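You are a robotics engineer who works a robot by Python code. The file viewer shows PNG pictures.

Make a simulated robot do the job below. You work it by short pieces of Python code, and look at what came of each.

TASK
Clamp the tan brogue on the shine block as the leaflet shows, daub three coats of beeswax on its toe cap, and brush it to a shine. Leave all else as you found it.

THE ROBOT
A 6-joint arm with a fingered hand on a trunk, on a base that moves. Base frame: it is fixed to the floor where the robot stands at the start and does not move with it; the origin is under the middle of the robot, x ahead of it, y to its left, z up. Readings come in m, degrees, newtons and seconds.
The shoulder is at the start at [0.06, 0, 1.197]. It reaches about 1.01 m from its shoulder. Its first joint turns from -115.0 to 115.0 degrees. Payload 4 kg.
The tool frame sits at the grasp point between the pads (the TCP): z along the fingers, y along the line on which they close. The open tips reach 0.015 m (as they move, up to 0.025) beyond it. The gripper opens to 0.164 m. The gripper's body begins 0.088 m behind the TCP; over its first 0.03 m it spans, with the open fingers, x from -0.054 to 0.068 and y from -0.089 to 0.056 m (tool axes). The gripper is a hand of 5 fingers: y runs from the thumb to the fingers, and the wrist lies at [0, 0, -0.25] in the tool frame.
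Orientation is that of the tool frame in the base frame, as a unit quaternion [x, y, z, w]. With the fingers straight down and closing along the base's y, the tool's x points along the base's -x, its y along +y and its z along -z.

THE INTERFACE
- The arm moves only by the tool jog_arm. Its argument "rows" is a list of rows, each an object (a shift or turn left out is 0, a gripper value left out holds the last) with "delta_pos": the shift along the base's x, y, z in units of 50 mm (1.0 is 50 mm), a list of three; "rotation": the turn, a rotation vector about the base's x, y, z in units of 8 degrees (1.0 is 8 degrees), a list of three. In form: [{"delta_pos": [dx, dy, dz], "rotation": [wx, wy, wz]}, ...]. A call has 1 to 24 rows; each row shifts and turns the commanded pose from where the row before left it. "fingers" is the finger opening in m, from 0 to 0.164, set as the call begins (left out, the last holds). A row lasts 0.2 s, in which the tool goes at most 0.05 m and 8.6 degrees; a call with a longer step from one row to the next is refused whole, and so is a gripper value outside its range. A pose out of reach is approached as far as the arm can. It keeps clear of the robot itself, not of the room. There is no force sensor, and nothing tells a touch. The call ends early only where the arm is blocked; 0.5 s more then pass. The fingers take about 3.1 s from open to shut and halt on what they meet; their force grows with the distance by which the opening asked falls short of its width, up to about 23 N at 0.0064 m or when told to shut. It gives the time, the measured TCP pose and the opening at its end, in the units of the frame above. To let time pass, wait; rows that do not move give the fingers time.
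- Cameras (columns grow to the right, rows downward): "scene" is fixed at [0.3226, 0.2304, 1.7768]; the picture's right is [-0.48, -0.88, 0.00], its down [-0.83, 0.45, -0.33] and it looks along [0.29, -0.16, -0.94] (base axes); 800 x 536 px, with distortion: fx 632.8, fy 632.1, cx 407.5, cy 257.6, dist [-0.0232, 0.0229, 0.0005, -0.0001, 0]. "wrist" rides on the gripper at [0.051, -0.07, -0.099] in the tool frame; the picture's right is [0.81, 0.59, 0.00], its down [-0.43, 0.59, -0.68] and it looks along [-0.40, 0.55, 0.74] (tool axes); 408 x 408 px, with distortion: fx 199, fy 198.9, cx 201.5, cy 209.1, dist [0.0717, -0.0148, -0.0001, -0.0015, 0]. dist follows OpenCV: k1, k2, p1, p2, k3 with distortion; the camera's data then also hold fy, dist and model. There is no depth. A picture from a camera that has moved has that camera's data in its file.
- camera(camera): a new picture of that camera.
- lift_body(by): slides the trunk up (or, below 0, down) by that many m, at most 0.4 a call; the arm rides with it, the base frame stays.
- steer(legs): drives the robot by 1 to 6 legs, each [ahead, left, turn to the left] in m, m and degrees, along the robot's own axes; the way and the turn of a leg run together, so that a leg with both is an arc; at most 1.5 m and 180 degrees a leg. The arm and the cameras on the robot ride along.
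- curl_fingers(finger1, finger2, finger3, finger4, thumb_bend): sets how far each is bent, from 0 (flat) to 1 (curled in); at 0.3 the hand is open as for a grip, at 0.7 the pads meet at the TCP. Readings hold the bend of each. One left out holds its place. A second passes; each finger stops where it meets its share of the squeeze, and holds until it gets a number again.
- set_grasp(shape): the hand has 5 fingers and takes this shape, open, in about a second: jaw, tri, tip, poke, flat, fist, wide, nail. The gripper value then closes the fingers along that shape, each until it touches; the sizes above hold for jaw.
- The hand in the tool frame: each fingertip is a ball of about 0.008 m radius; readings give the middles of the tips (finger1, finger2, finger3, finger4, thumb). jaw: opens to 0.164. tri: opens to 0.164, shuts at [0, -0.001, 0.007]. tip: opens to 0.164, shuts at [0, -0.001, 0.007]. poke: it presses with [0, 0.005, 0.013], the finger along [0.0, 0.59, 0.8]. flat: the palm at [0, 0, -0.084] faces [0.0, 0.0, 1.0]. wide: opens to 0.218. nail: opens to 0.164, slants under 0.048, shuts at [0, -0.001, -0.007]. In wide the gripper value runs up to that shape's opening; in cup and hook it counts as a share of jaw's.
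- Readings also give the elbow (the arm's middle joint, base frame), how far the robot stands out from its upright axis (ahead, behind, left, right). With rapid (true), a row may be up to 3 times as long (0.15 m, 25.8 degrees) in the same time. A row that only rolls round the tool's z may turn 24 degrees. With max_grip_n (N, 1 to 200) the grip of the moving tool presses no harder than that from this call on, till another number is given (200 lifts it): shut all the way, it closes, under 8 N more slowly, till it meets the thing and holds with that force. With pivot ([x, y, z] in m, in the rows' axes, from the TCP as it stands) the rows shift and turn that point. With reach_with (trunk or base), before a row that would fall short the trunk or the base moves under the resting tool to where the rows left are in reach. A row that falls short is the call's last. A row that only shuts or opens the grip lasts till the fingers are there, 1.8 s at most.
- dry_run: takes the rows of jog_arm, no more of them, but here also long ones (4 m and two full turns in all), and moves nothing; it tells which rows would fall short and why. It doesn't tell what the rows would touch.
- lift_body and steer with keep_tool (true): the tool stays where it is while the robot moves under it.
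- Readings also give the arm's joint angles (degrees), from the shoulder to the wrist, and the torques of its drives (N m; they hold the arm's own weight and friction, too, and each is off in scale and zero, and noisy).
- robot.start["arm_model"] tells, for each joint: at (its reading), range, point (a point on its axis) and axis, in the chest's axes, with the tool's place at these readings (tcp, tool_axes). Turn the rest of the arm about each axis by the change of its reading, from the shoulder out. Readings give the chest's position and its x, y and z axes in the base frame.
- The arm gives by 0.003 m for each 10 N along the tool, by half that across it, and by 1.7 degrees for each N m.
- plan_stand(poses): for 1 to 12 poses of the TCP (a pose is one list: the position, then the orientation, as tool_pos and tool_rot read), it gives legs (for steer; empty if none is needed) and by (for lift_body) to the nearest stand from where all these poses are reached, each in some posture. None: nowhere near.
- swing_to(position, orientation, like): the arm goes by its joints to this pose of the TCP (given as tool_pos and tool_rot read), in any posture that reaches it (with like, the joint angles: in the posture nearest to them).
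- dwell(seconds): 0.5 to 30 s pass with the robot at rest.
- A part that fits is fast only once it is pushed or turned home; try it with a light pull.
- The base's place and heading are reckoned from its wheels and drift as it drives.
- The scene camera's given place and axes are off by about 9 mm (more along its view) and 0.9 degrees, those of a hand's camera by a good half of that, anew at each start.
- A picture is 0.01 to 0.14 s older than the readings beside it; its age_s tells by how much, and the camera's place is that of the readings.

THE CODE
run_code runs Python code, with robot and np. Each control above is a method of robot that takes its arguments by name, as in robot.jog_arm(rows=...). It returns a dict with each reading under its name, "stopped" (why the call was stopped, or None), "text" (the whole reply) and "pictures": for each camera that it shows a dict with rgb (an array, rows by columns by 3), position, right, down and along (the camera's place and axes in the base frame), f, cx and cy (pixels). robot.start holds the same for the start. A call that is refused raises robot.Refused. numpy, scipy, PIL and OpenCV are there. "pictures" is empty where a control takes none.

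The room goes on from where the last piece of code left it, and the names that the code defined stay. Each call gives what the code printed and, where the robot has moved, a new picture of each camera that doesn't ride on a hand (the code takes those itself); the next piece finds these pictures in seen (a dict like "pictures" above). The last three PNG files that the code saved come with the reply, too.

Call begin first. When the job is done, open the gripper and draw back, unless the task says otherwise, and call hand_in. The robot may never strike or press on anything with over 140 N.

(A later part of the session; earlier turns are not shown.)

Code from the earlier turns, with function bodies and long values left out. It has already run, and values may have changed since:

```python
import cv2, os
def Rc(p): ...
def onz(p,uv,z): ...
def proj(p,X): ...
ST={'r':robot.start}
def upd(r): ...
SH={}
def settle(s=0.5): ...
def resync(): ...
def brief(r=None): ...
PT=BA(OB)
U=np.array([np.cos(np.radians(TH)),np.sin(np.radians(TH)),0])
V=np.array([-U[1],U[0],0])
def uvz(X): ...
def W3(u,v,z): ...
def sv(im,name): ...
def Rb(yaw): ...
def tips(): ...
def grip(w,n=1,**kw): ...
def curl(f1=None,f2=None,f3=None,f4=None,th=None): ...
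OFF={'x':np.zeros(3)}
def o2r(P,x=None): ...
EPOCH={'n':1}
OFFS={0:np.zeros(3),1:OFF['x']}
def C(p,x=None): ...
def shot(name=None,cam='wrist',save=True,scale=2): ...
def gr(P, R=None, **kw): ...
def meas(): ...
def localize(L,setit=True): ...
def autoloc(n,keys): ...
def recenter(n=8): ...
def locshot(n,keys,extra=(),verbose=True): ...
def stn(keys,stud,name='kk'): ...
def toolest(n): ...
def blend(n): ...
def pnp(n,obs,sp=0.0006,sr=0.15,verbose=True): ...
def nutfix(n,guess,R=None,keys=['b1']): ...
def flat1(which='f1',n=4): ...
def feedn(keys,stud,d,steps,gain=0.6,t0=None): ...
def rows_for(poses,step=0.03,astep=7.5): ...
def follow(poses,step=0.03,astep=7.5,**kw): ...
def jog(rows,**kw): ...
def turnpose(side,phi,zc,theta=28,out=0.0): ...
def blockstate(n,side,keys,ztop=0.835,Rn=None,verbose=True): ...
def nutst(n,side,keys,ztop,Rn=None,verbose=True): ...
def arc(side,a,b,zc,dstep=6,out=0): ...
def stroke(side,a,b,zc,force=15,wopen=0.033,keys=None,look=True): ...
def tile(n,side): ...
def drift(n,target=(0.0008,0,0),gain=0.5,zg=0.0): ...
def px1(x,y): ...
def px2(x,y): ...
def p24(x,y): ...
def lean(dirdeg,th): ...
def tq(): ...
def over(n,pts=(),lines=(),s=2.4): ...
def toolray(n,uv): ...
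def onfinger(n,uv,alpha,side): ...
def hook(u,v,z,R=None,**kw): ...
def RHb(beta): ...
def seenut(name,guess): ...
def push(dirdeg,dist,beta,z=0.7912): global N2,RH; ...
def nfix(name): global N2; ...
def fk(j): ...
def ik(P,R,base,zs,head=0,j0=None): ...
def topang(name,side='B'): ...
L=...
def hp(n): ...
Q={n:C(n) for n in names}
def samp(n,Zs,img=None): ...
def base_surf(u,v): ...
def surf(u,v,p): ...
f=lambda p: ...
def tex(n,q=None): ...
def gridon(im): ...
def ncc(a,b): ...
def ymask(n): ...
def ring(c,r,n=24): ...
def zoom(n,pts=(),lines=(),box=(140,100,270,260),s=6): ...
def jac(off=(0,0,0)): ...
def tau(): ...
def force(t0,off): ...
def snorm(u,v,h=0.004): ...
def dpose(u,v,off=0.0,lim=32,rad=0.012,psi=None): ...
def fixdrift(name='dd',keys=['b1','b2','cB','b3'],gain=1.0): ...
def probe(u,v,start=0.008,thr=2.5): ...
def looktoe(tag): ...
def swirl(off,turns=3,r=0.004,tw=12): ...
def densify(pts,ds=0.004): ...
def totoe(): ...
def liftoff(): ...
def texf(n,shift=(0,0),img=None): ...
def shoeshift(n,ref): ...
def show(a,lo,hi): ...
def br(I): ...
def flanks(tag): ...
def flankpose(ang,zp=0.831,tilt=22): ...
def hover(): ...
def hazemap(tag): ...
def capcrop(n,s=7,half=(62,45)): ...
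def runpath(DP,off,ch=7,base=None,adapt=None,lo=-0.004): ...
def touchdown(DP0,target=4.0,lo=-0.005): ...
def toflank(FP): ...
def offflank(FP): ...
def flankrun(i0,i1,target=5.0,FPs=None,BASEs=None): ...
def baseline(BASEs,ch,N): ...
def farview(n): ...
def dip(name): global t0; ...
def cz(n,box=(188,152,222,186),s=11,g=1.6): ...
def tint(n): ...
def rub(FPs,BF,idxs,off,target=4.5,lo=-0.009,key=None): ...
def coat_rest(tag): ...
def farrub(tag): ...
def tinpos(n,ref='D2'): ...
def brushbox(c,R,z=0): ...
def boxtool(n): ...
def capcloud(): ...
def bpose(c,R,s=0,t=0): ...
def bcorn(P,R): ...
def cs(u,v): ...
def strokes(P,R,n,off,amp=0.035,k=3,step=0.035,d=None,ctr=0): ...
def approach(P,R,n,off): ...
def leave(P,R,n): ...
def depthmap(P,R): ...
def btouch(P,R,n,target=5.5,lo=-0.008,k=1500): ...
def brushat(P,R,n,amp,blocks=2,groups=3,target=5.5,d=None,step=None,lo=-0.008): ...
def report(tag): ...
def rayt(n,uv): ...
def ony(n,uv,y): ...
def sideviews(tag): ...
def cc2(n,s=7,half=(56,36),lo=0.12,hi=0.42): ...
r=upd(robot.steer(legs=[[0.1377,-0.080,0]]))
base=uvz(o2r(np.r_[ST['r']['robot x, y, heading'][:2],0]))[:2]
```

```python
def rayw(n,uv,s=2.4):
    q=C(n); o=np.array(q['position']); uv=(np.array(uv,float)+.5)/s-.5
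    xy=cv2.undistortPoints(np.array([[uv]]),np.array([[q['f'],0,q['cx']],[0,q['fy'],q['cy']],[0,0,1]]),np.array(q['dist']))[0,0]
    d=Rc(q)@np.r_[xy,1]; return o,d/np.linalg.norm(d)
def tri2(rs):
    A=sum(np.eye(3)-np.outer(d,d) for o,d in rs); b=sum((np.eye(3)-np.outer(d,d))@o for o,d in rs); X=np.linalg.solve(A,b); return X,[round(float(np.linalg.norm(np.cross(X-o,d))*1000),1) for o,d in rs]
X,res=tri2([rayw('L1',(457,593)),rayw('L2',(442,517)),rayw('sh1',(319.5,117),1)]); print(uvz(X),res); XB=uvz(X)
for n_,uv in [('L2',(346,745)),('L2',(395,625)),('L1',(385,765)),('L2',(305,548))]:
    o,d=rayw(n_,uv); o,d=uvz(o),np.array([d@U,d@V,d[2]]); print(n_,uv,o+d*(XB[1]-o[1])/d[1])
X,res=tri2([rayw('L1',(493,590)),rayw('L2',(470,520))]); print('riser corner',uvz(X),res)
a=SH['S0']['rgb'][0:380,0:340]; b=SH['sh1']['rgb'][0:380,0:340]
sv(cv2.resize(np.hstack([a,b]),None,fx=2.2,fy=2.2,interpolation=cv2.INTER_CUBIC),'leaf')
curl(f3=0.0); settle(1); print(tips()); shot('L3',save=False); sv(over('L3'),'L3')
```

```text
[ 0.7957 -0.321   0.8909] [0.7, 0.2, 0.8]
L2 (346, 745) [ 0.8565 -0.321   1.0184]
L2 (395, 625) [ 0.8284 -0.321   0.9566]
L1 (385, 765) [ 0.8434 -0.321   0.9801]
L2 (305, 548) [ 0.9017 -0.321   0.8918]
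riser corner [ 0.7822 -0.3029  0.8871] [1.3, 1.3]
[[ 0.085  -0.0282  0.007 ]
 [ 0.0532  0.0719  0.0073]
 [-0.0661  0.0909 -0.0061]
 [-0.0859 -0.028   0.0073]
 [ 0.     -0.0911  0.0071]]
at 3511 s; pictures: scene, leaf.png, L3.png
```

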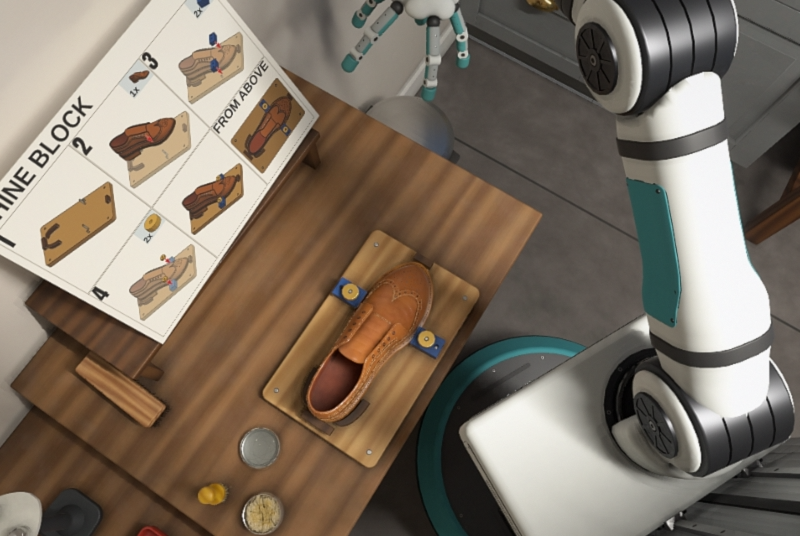

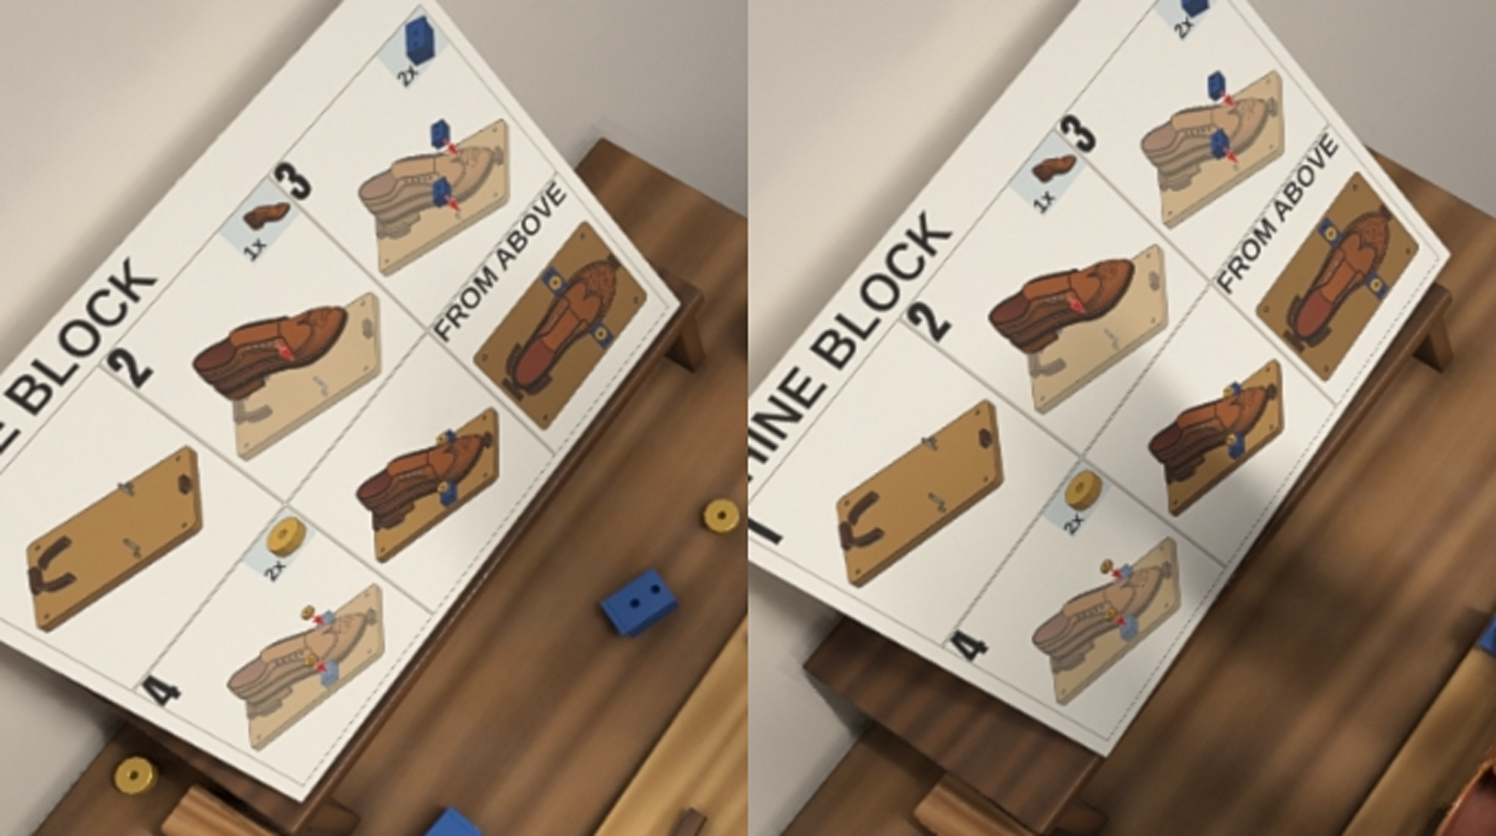

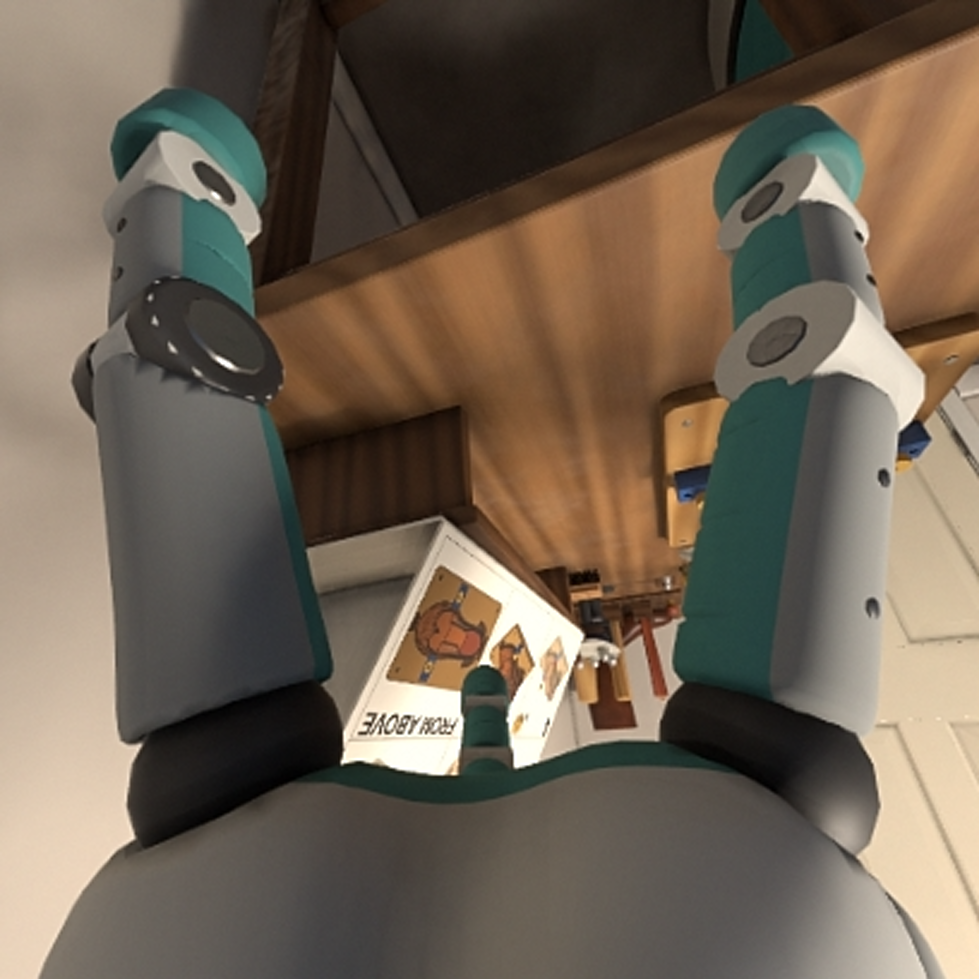

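```python
TF=np.array([-0.0661,0.0909,-0.0061]); RL=lean(180,12)*Rb(-54)
def fin(u,v,z): return W3(u,v,z)-RL.apply(TF)
print(uvz(fin(0.823,-0.345,0.911)),ik(fin(0.823,-0.345,0.911),RL,base,1.145,0.7,[0,40,0,100,0,30,-60])[0].round(0))
gr(W3(0.66,-0.43,0.96),Rb(0),step=0.025); gr(W3(0.65,-0.40,0.95),RL,step=0.025); gr(fin(0.79,-0.37,0.93),RL,step=0.015); settle(1); recenter(2)
gr(fin(0.823,-0.35,0.912),RL,step=0.008); settle(1); t0=tau(); brief(); P,R=meas(); print(uvz(P+R.apply(tips()[2])))
shot('L4',save=False); sv(over('L4',lines=[[W3(*XB),W3(0.8565,-0.321,1.0184)]]),'L4'); s=shot('sl4','scene')
```

```text
[ 0.7143 -0.345   0.8817] [ -7.  35.   0. 105.   9.  29. -64.]
recenter [ 1.66 -0.35 -0.83  0.14 -0.    0.47]
t 3521.0 pos [0.7951 0.0323 0.8829] yaw -24.8 err [ 0.2 -1.5  0.2] [ 0.   0.1 -0. ] w 0.0924 j [-6.3, 35.0, 0.0, 105.0, 9.0, 29.1, -64.8] 
[ 0.8249 -0.3519  0.9161]
at 3521 s; pictures: scene, L4.png, sl4.png
```

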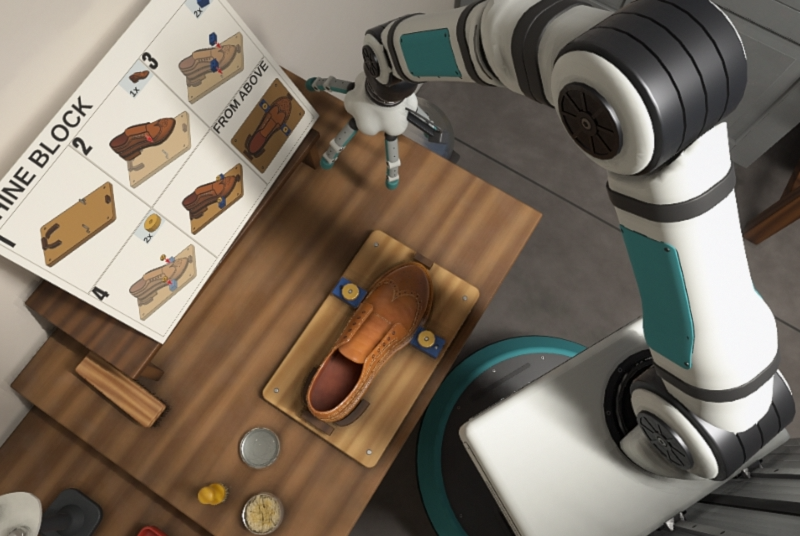

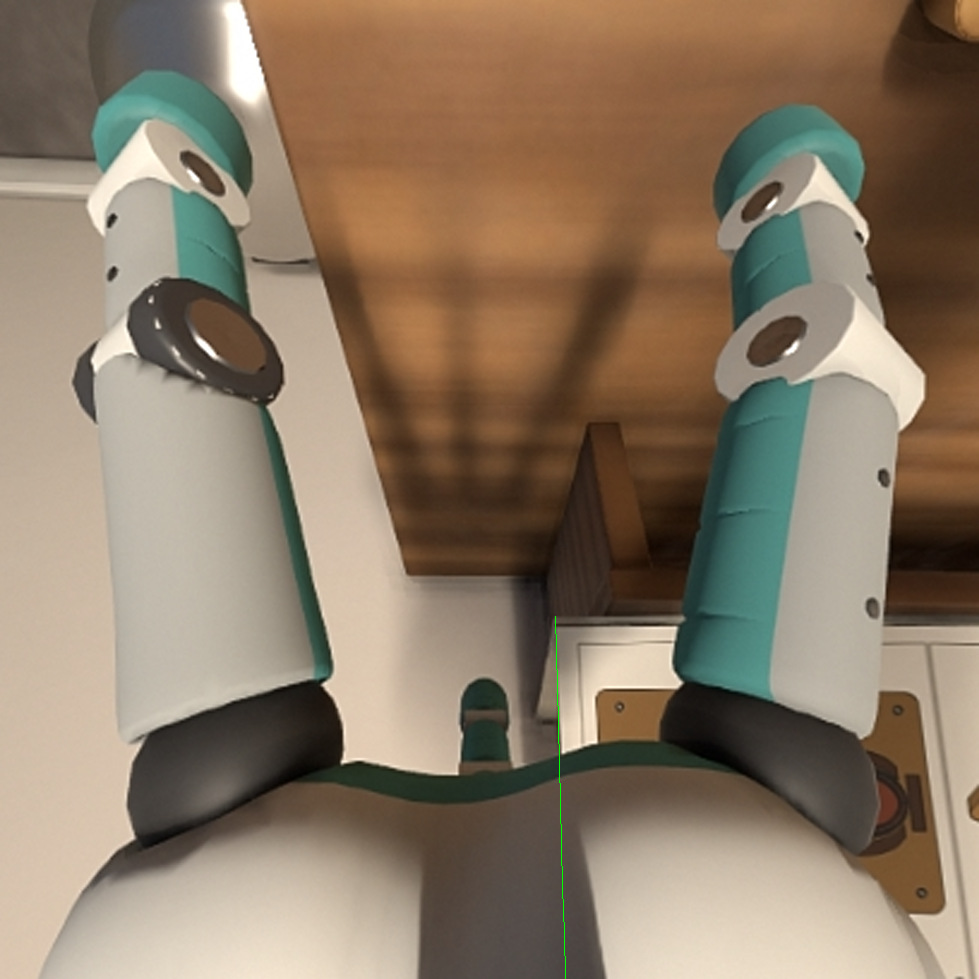

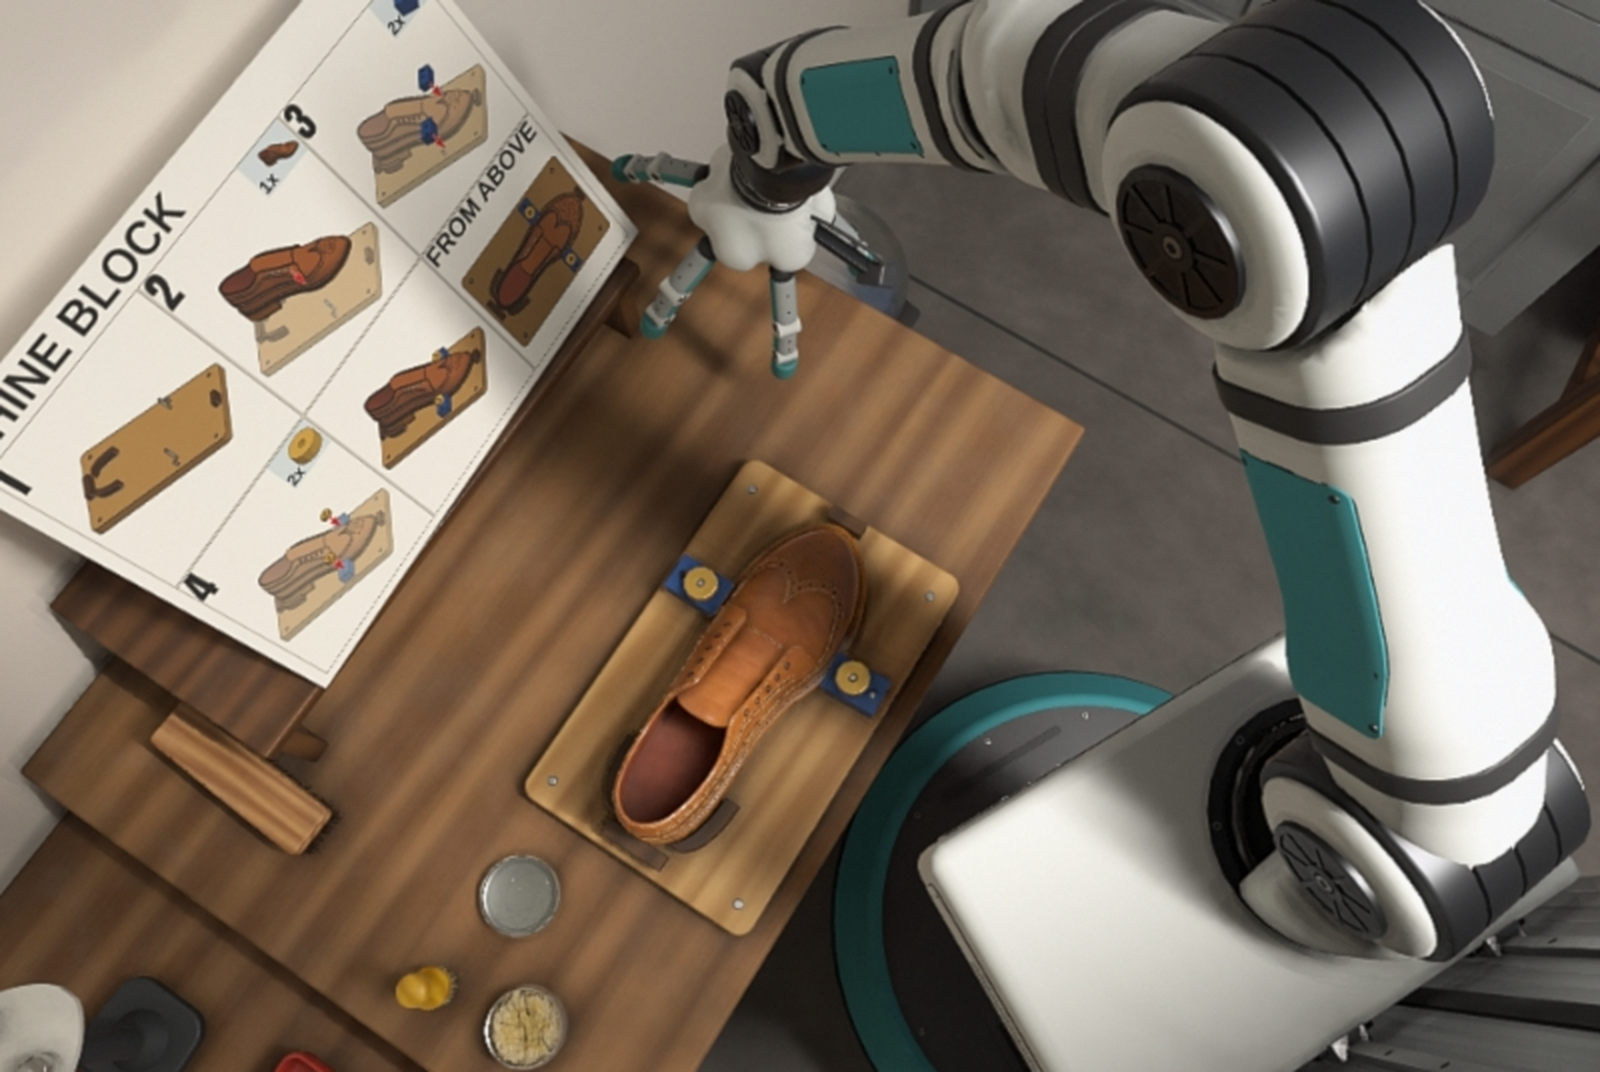

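```python
def leafc(n):
    im=SH[n]['rgb'].astype(float); m=(im.min(2)>0.72*im.max(2))&(im.mean(2)>120); yy,xx=np.nonzero(m[300:400,100:220]); k=np.argmax(yy+0.05*xx); bl=(xx[k]+100,yy[k]+300)
    return bl,uvz(np.ravel(onz(C(n),np.array(bl,float),0.891)))
print(leafc('S0'),leafc('sl4'))
for v_ in (-0.338,-0.331,-0.324,-0.317,-0.310):
    gr(fin(0.8235,v_,0.910),RL,step=0.002); F=force(t0,TF); shot('sl5','scene',save=False); print(v_,F.round(1),leafc('sl5'))
    if np.linalg.norm(F[:2])>5: break
shot('L5',save=False); sv(over('L5'),'L5')
a=SH['S0']['rgb'][0:380,0:360]; b=SH['sl5']['rgb'][0:380,0:360]
sv(cv2.resize(np.hstack([a,b]),None,fx=2.2,fy=2.2,interpolation=cv2.INTER_CUBIC),'leaf')
```

```text
((np.int64(136), np.int64(364)), array([0.7883, 0.1416, 0.891 ])) ((np.int64(163), np.int64(343)), array([0.775 , 0.0979, 0.891 ]))
-0.338 [-0.2 -0.9 -0.5] ((np.int64(163), np.int64(343)), array([0.775 , 0.0979, 0.891 ]))
-0.331 [-0.4 -0.2  0.5] ((np.int64(163), np.int64(343)), array([0.775 , 0.0979, 0.891 ]))
-0.324 [-0.4 -0.6  0.1] ((np.int64(160), np.int64(345)), array([0.7768, 0.1024, 0.891 ]))
-0.317 [-0.9 -0.9  0.7] ((np.int64(156), np.int64(348)), array([0.7789, 0.1088, 0.891 ]))
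-0.31 [-0.4 -1.2  0.4] ((np.int64(153), np.int64(351)), array([0.7798, 0.1145, 0.891 ]))
at 3530 s; pictures: scene, L5.png, leaf.png
```

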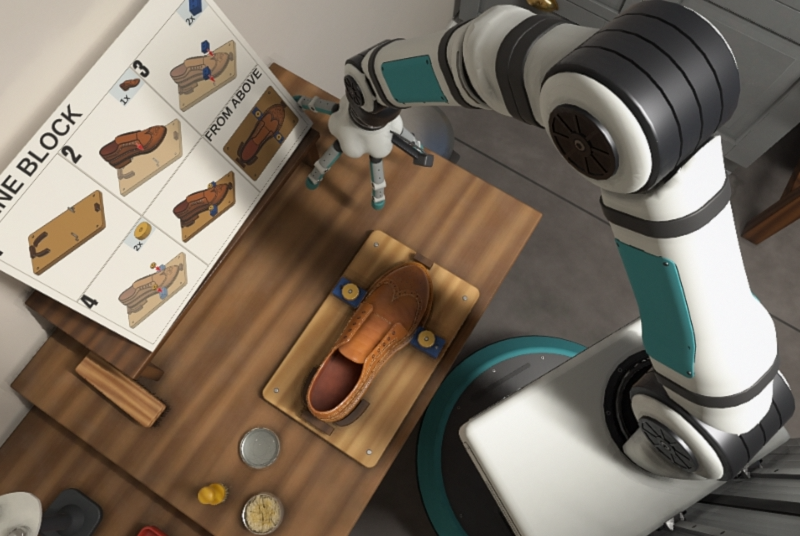

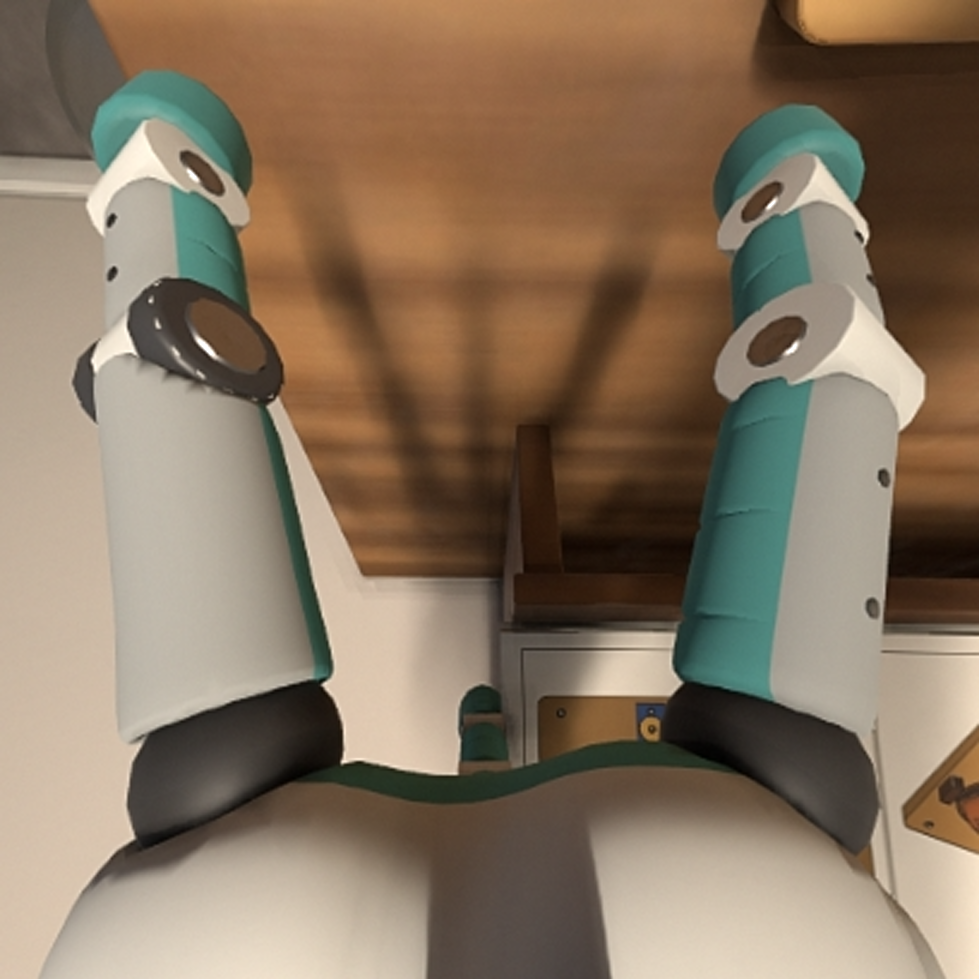

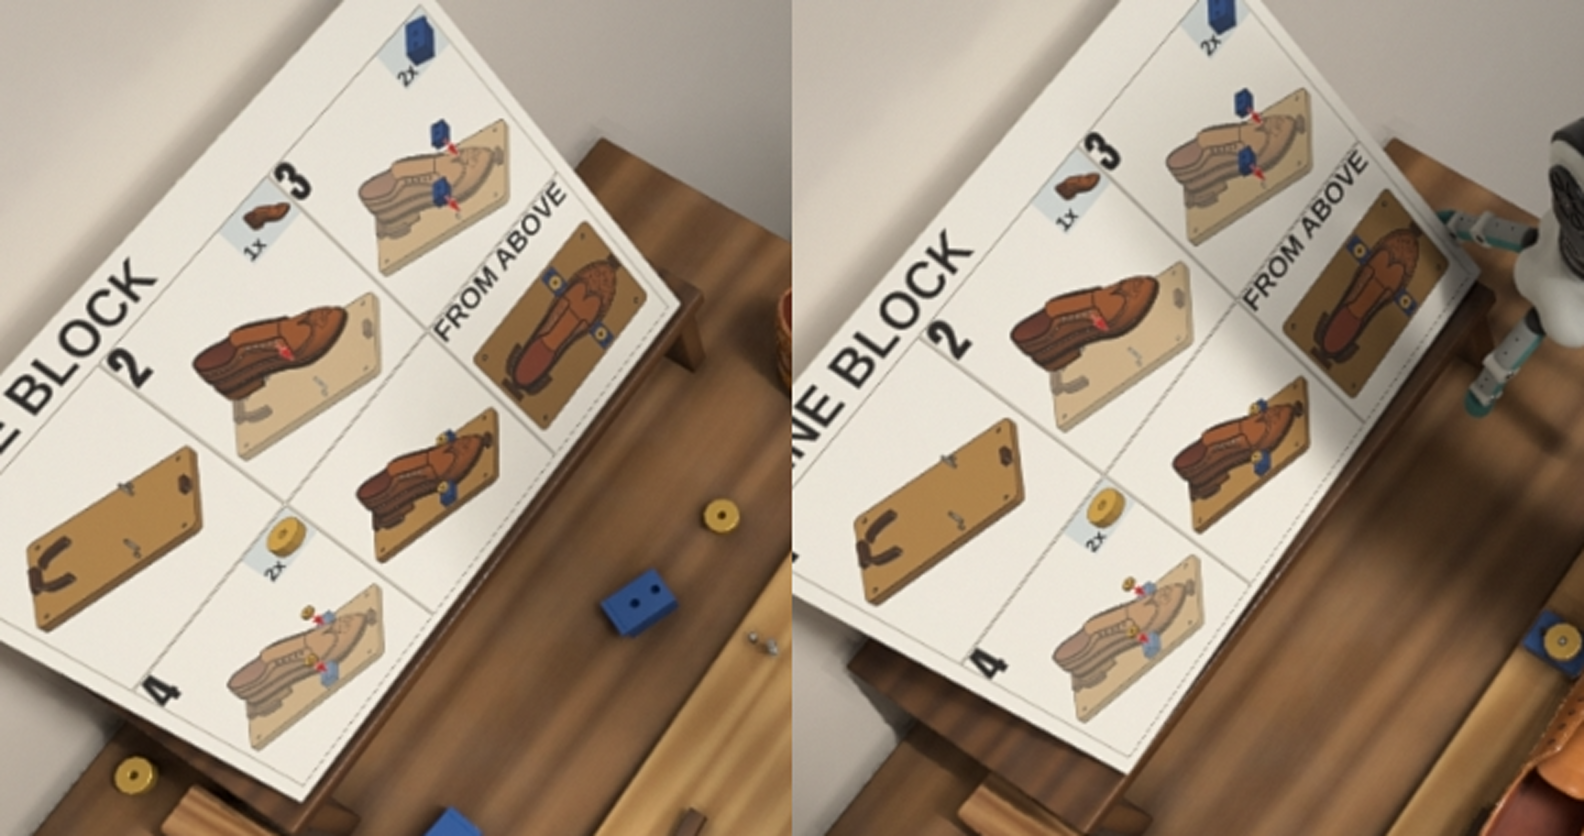

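```python
for k,v_ in enumerate((-0.304,-0.298,-0.292,-0.287,-0.283,-0.280)):
    u_=0.8235-0.001*(k+1); gr(fin(u_,v_,0.910),RL,step=0.002); F=force(t0,TF); shot('sl5','scene',save=False); lc=leafc('sl5'); print(v_,F.round(1),lc[1])
    if np.linalg.norm(F[:2])>5 or lc[1][1]>0.1395: break
gr(fin(u_,v_-0.02,0.912),RL,step=0.004); gr(fin(0.76,v_-0.04,0.94),RL,step=0.015); gr(W3(0.60,-0.33,0.98),Rb(-30),step=0.025); curl(f3=0.3); settle(1)
shot('sl6','scene',save=False); print(leafc('sl6'))
a=SH['S0']['rgb'][0:380,0:360]; b=SH['sl6']['rgb'][0:380,0:360]
sv(cv2.resize(np.hstack([a,b]),None,fx=2.2,fy=2.2,interpolation=cv2.INTER_CUBIC),'leaf')
```

```text
-0.304 [-0.9 -1.   0.6] [0.7834 0.1234 0.891 ]
-0.298 [-1.3 -0.3  1.8] [0.7842 0.129  0.891 ]
-0.292 [-1.  -0.   1.7] [0.7863 0.1353 0.891 ]
-0.287 [-1.1 -0.8  1.4] [0.7883 0.1416 0.891 ]
((np.int64(136), np.int64(364)), array([0.7883, 0.1416, 0.891 ]))
at 3545 s; pictures: scene, leaf.png
```

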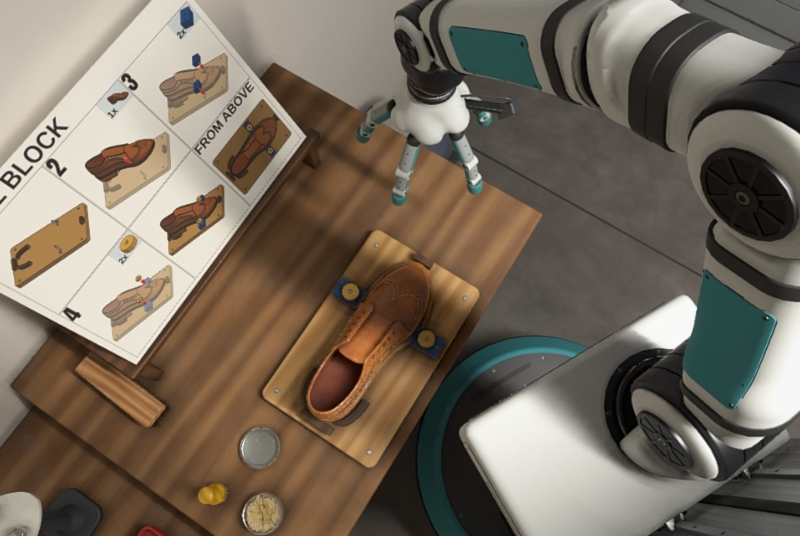

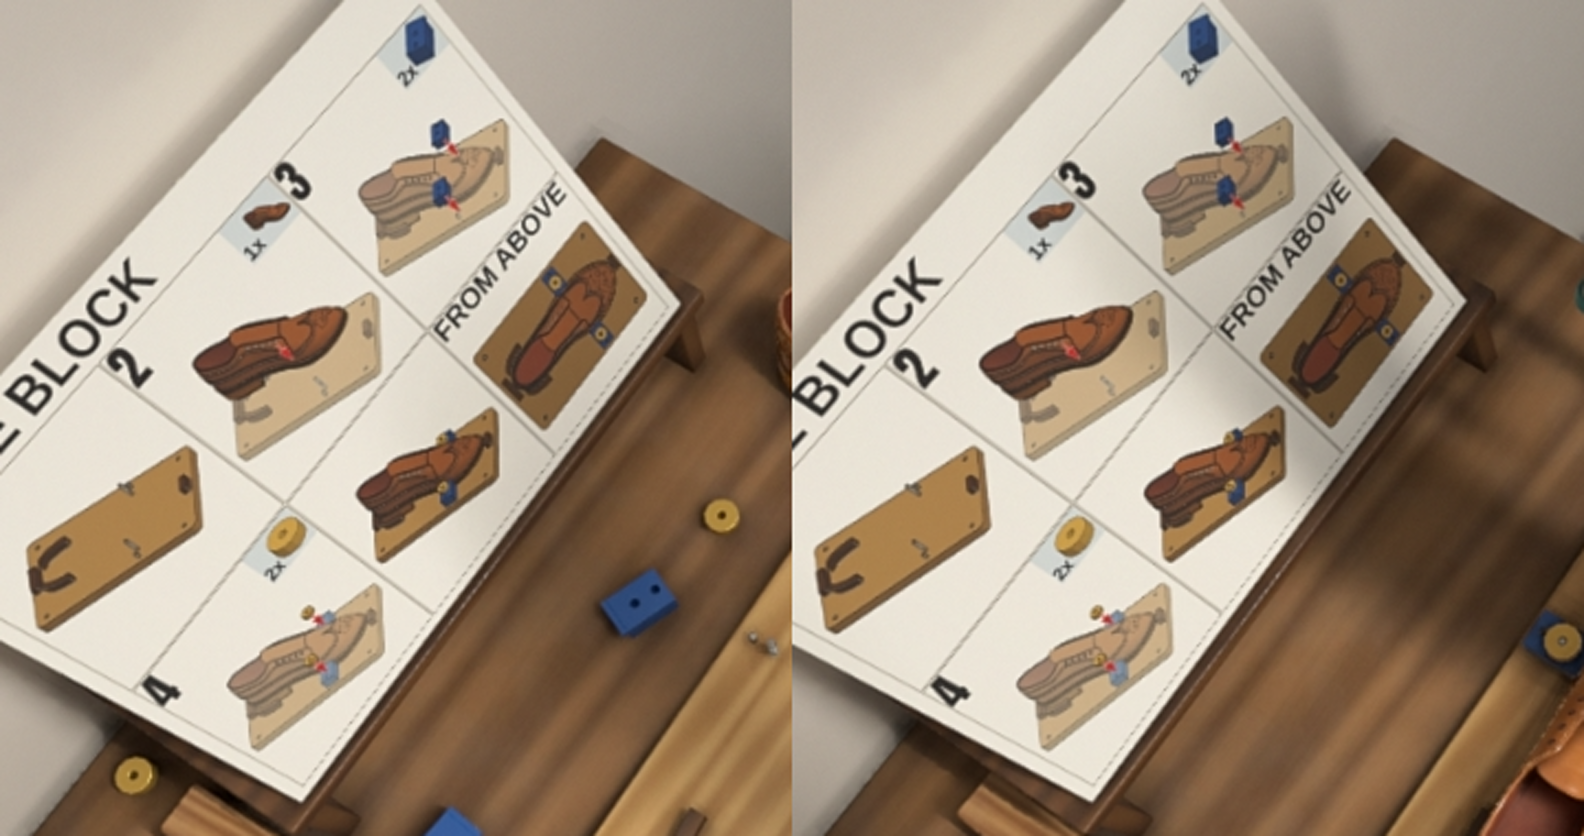

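```python
gr(W3(0.56,-0.19,0.98),Rb(-54),step=0.03); settle(0.5); recenter(2)
R=lean(-90,18)*Rb(15); gr(W3(0.54,-0.235,0.94),R,step=0.025); settle(1); shot('Z1',save=False); Q['Z1']=locshot('Z1',['b1','b2','cB','cA'],verbose=False)
gr(W3(0.54,-0.185,0.96),Rb(-54)); gr(W3(0.54,-0.185,0.96),Rb(-144)); R=lean(0,14)*Rb(-234); gr(W3(0.589,-0.185,0.935),R,step=0.03); settle(1); shot('Z2',save=False); Q['Z2']=locshot('Z2',['b1','b2','cB','cA'],verbose=False)
gr(W3(0.54,-0.185,0.97),Rb(-144)); gr(W3(0.54,-0.185,0.97),Rb(-54))
def nutcrop(n,c,h=22,s=8):
    q=Q[n]; p=proj(q,W3(c[0],c[1],0.825))[0].astype(int); im=SH[n]['rgb'][max(p[1]-h,0):max(p[1]-h,0)+2*h,p[0]-h:p[0]+h]; im=cv2.resize(im,None,fx=s,fy=s,interpolation=cv2.INTER_CUBIC)
    for a in np.radians(np.arange(0,360,20)):
        x=(proj(q,W3(c[0]+0.013*np.cos(a),c[1]+0.013*np.sin(a),0.8316))[0]-[p[0]-h,max(p[1]-h,0)]+.5)*s-.5; cv2.circle(im,(int(x[0]),int(x[1])),1,(255,0,0),-1)
    return im
A_,B_=(0.6064,-0.1185),(0.4674,-0.1185)
sv(np.vstack([np.hstack([nutcrop('W1e_s1',A_),nutcrop('W1e_s1',B_),nutcrop('W1f_s2',A_),nutcrop('W1f_s2',B_)]),np.hstack([nutcrop('Z1',A_),nutcrop('Z1',B_),nutcrop('Z2',A_),nutcrop('Z2',B_)])]),'nuts')
sv(over('Z1'),'Z1')
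```

```text
recenter [ 1.82 -1.48  0.8  -0.31 -0.14 -0.38]
at 3569 s; pictures: scene, nuts.png, Z1.png
```

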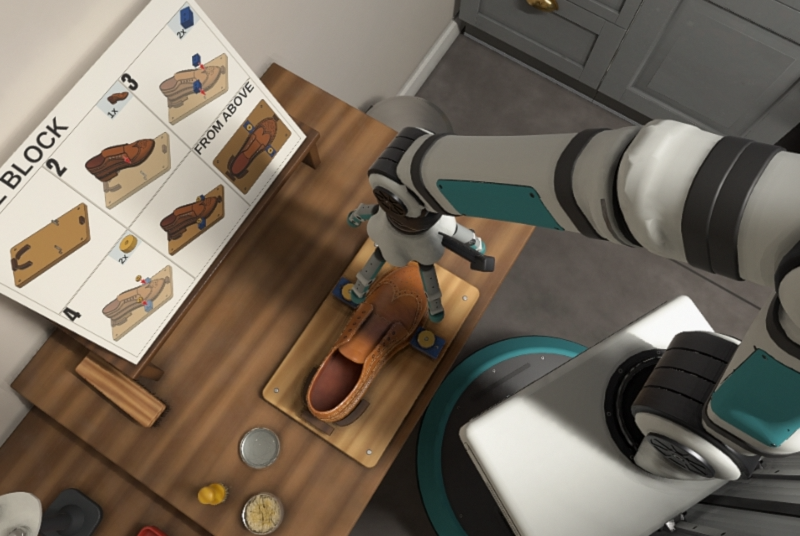

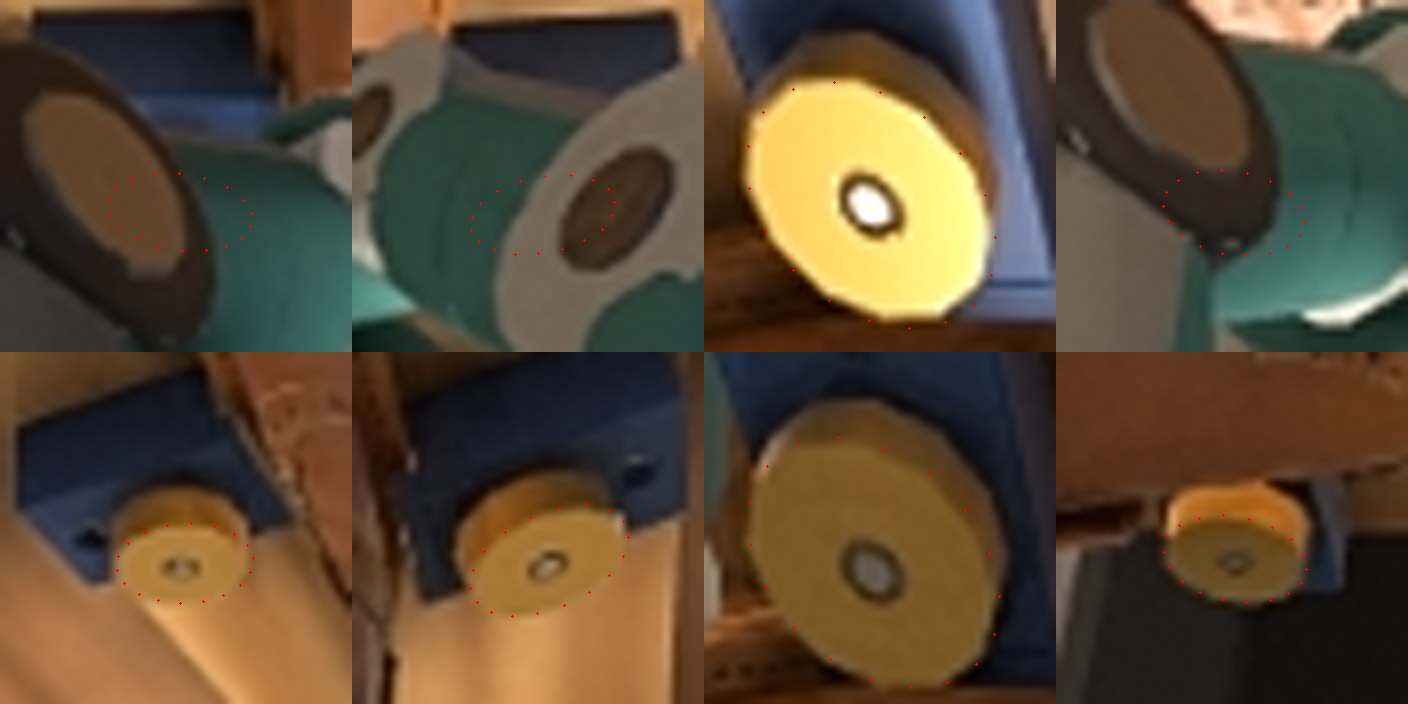

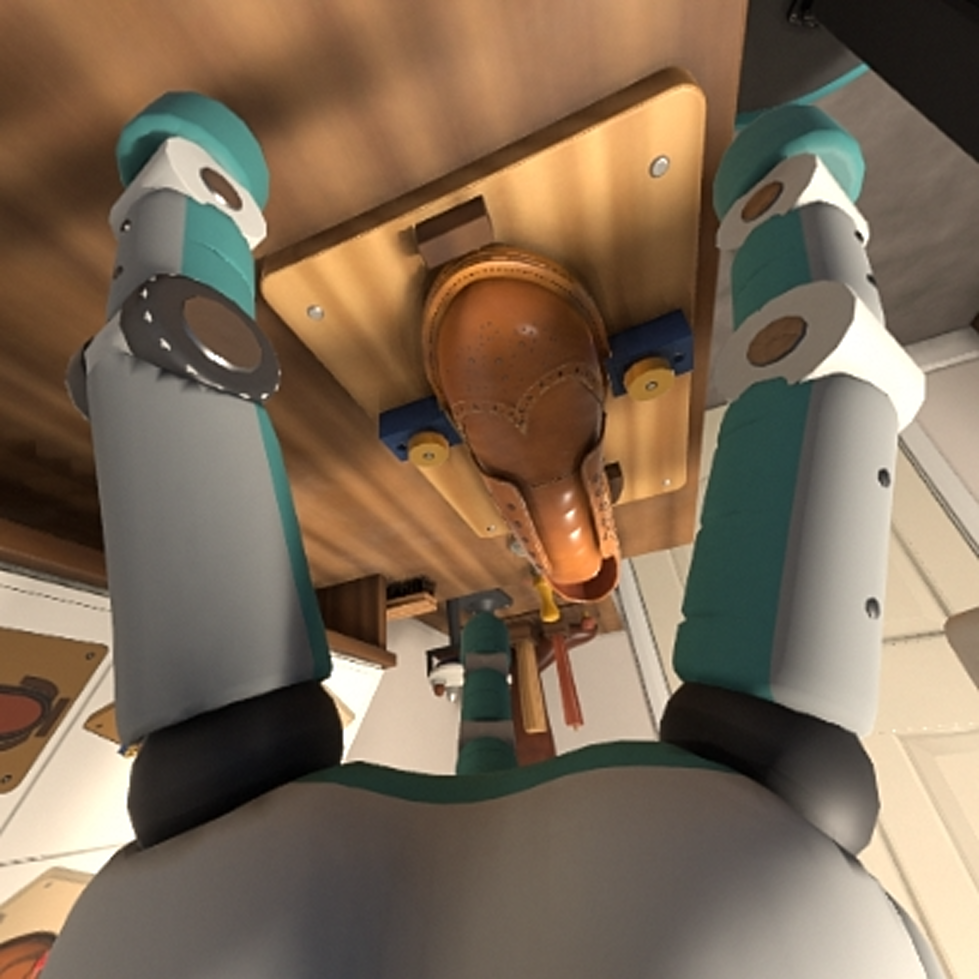

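```python
gr(W3(0.55,-0.20,1.06),Rb(-30)); grip(0.164,n=6); gr(W3(0.53,-0.36,1.08),Rb(-30))
r=upd(robot.steer(legs=[[-0.15,0.05,0]])); print(r['stopped'],r['robot x, y, heading']); settle(2); resync(); brief()
shot('END','scene',save=False); sv(np.vstack([SH['S0']['rgb'],SH['END']['rgb']]),'end')
```

```text
None [0.0154, -0.0148, 0.7]
t 3578.1 pos [ 0.4876 -0.0154  1.0764] yaw -1.3 err [0. 0. 0.] [0. 0. 0.] w 0.1637 j [1.6, 0.1, 0.0, 120.4, 0.2, 59.5, -89.5]
at 3578 s; pictures: scene, end.png
```

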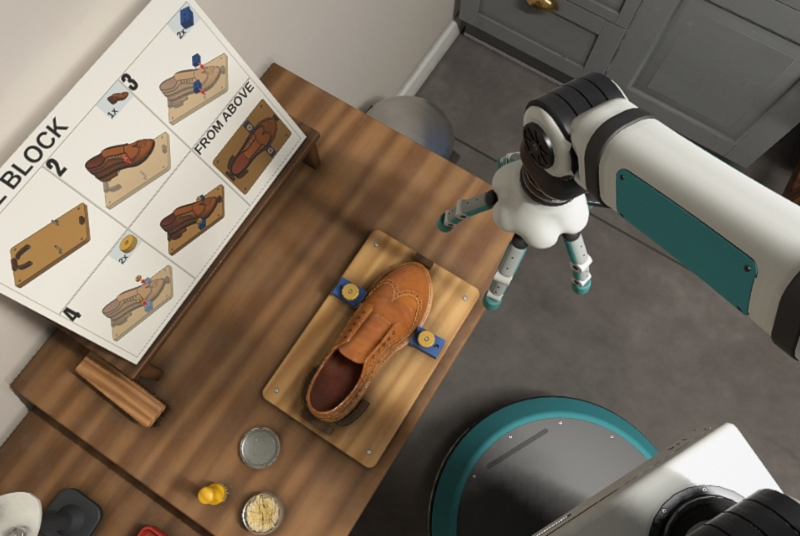

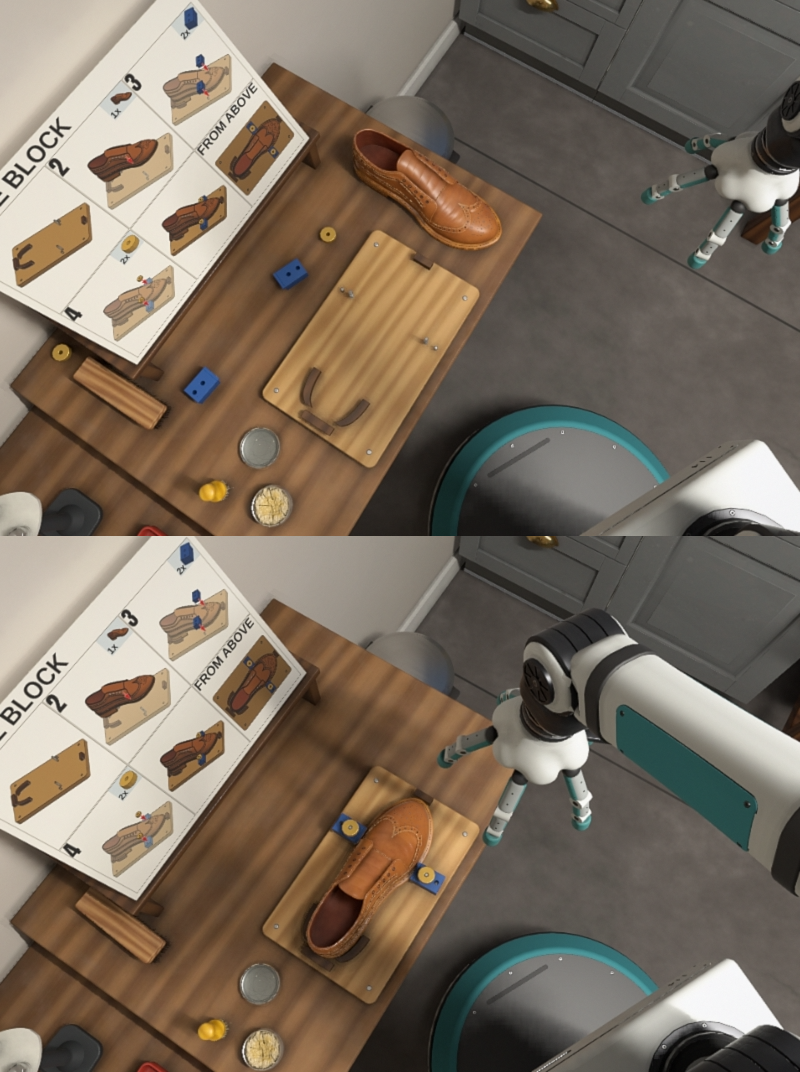

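Request:
hand_in()

```text
Handed in.
```

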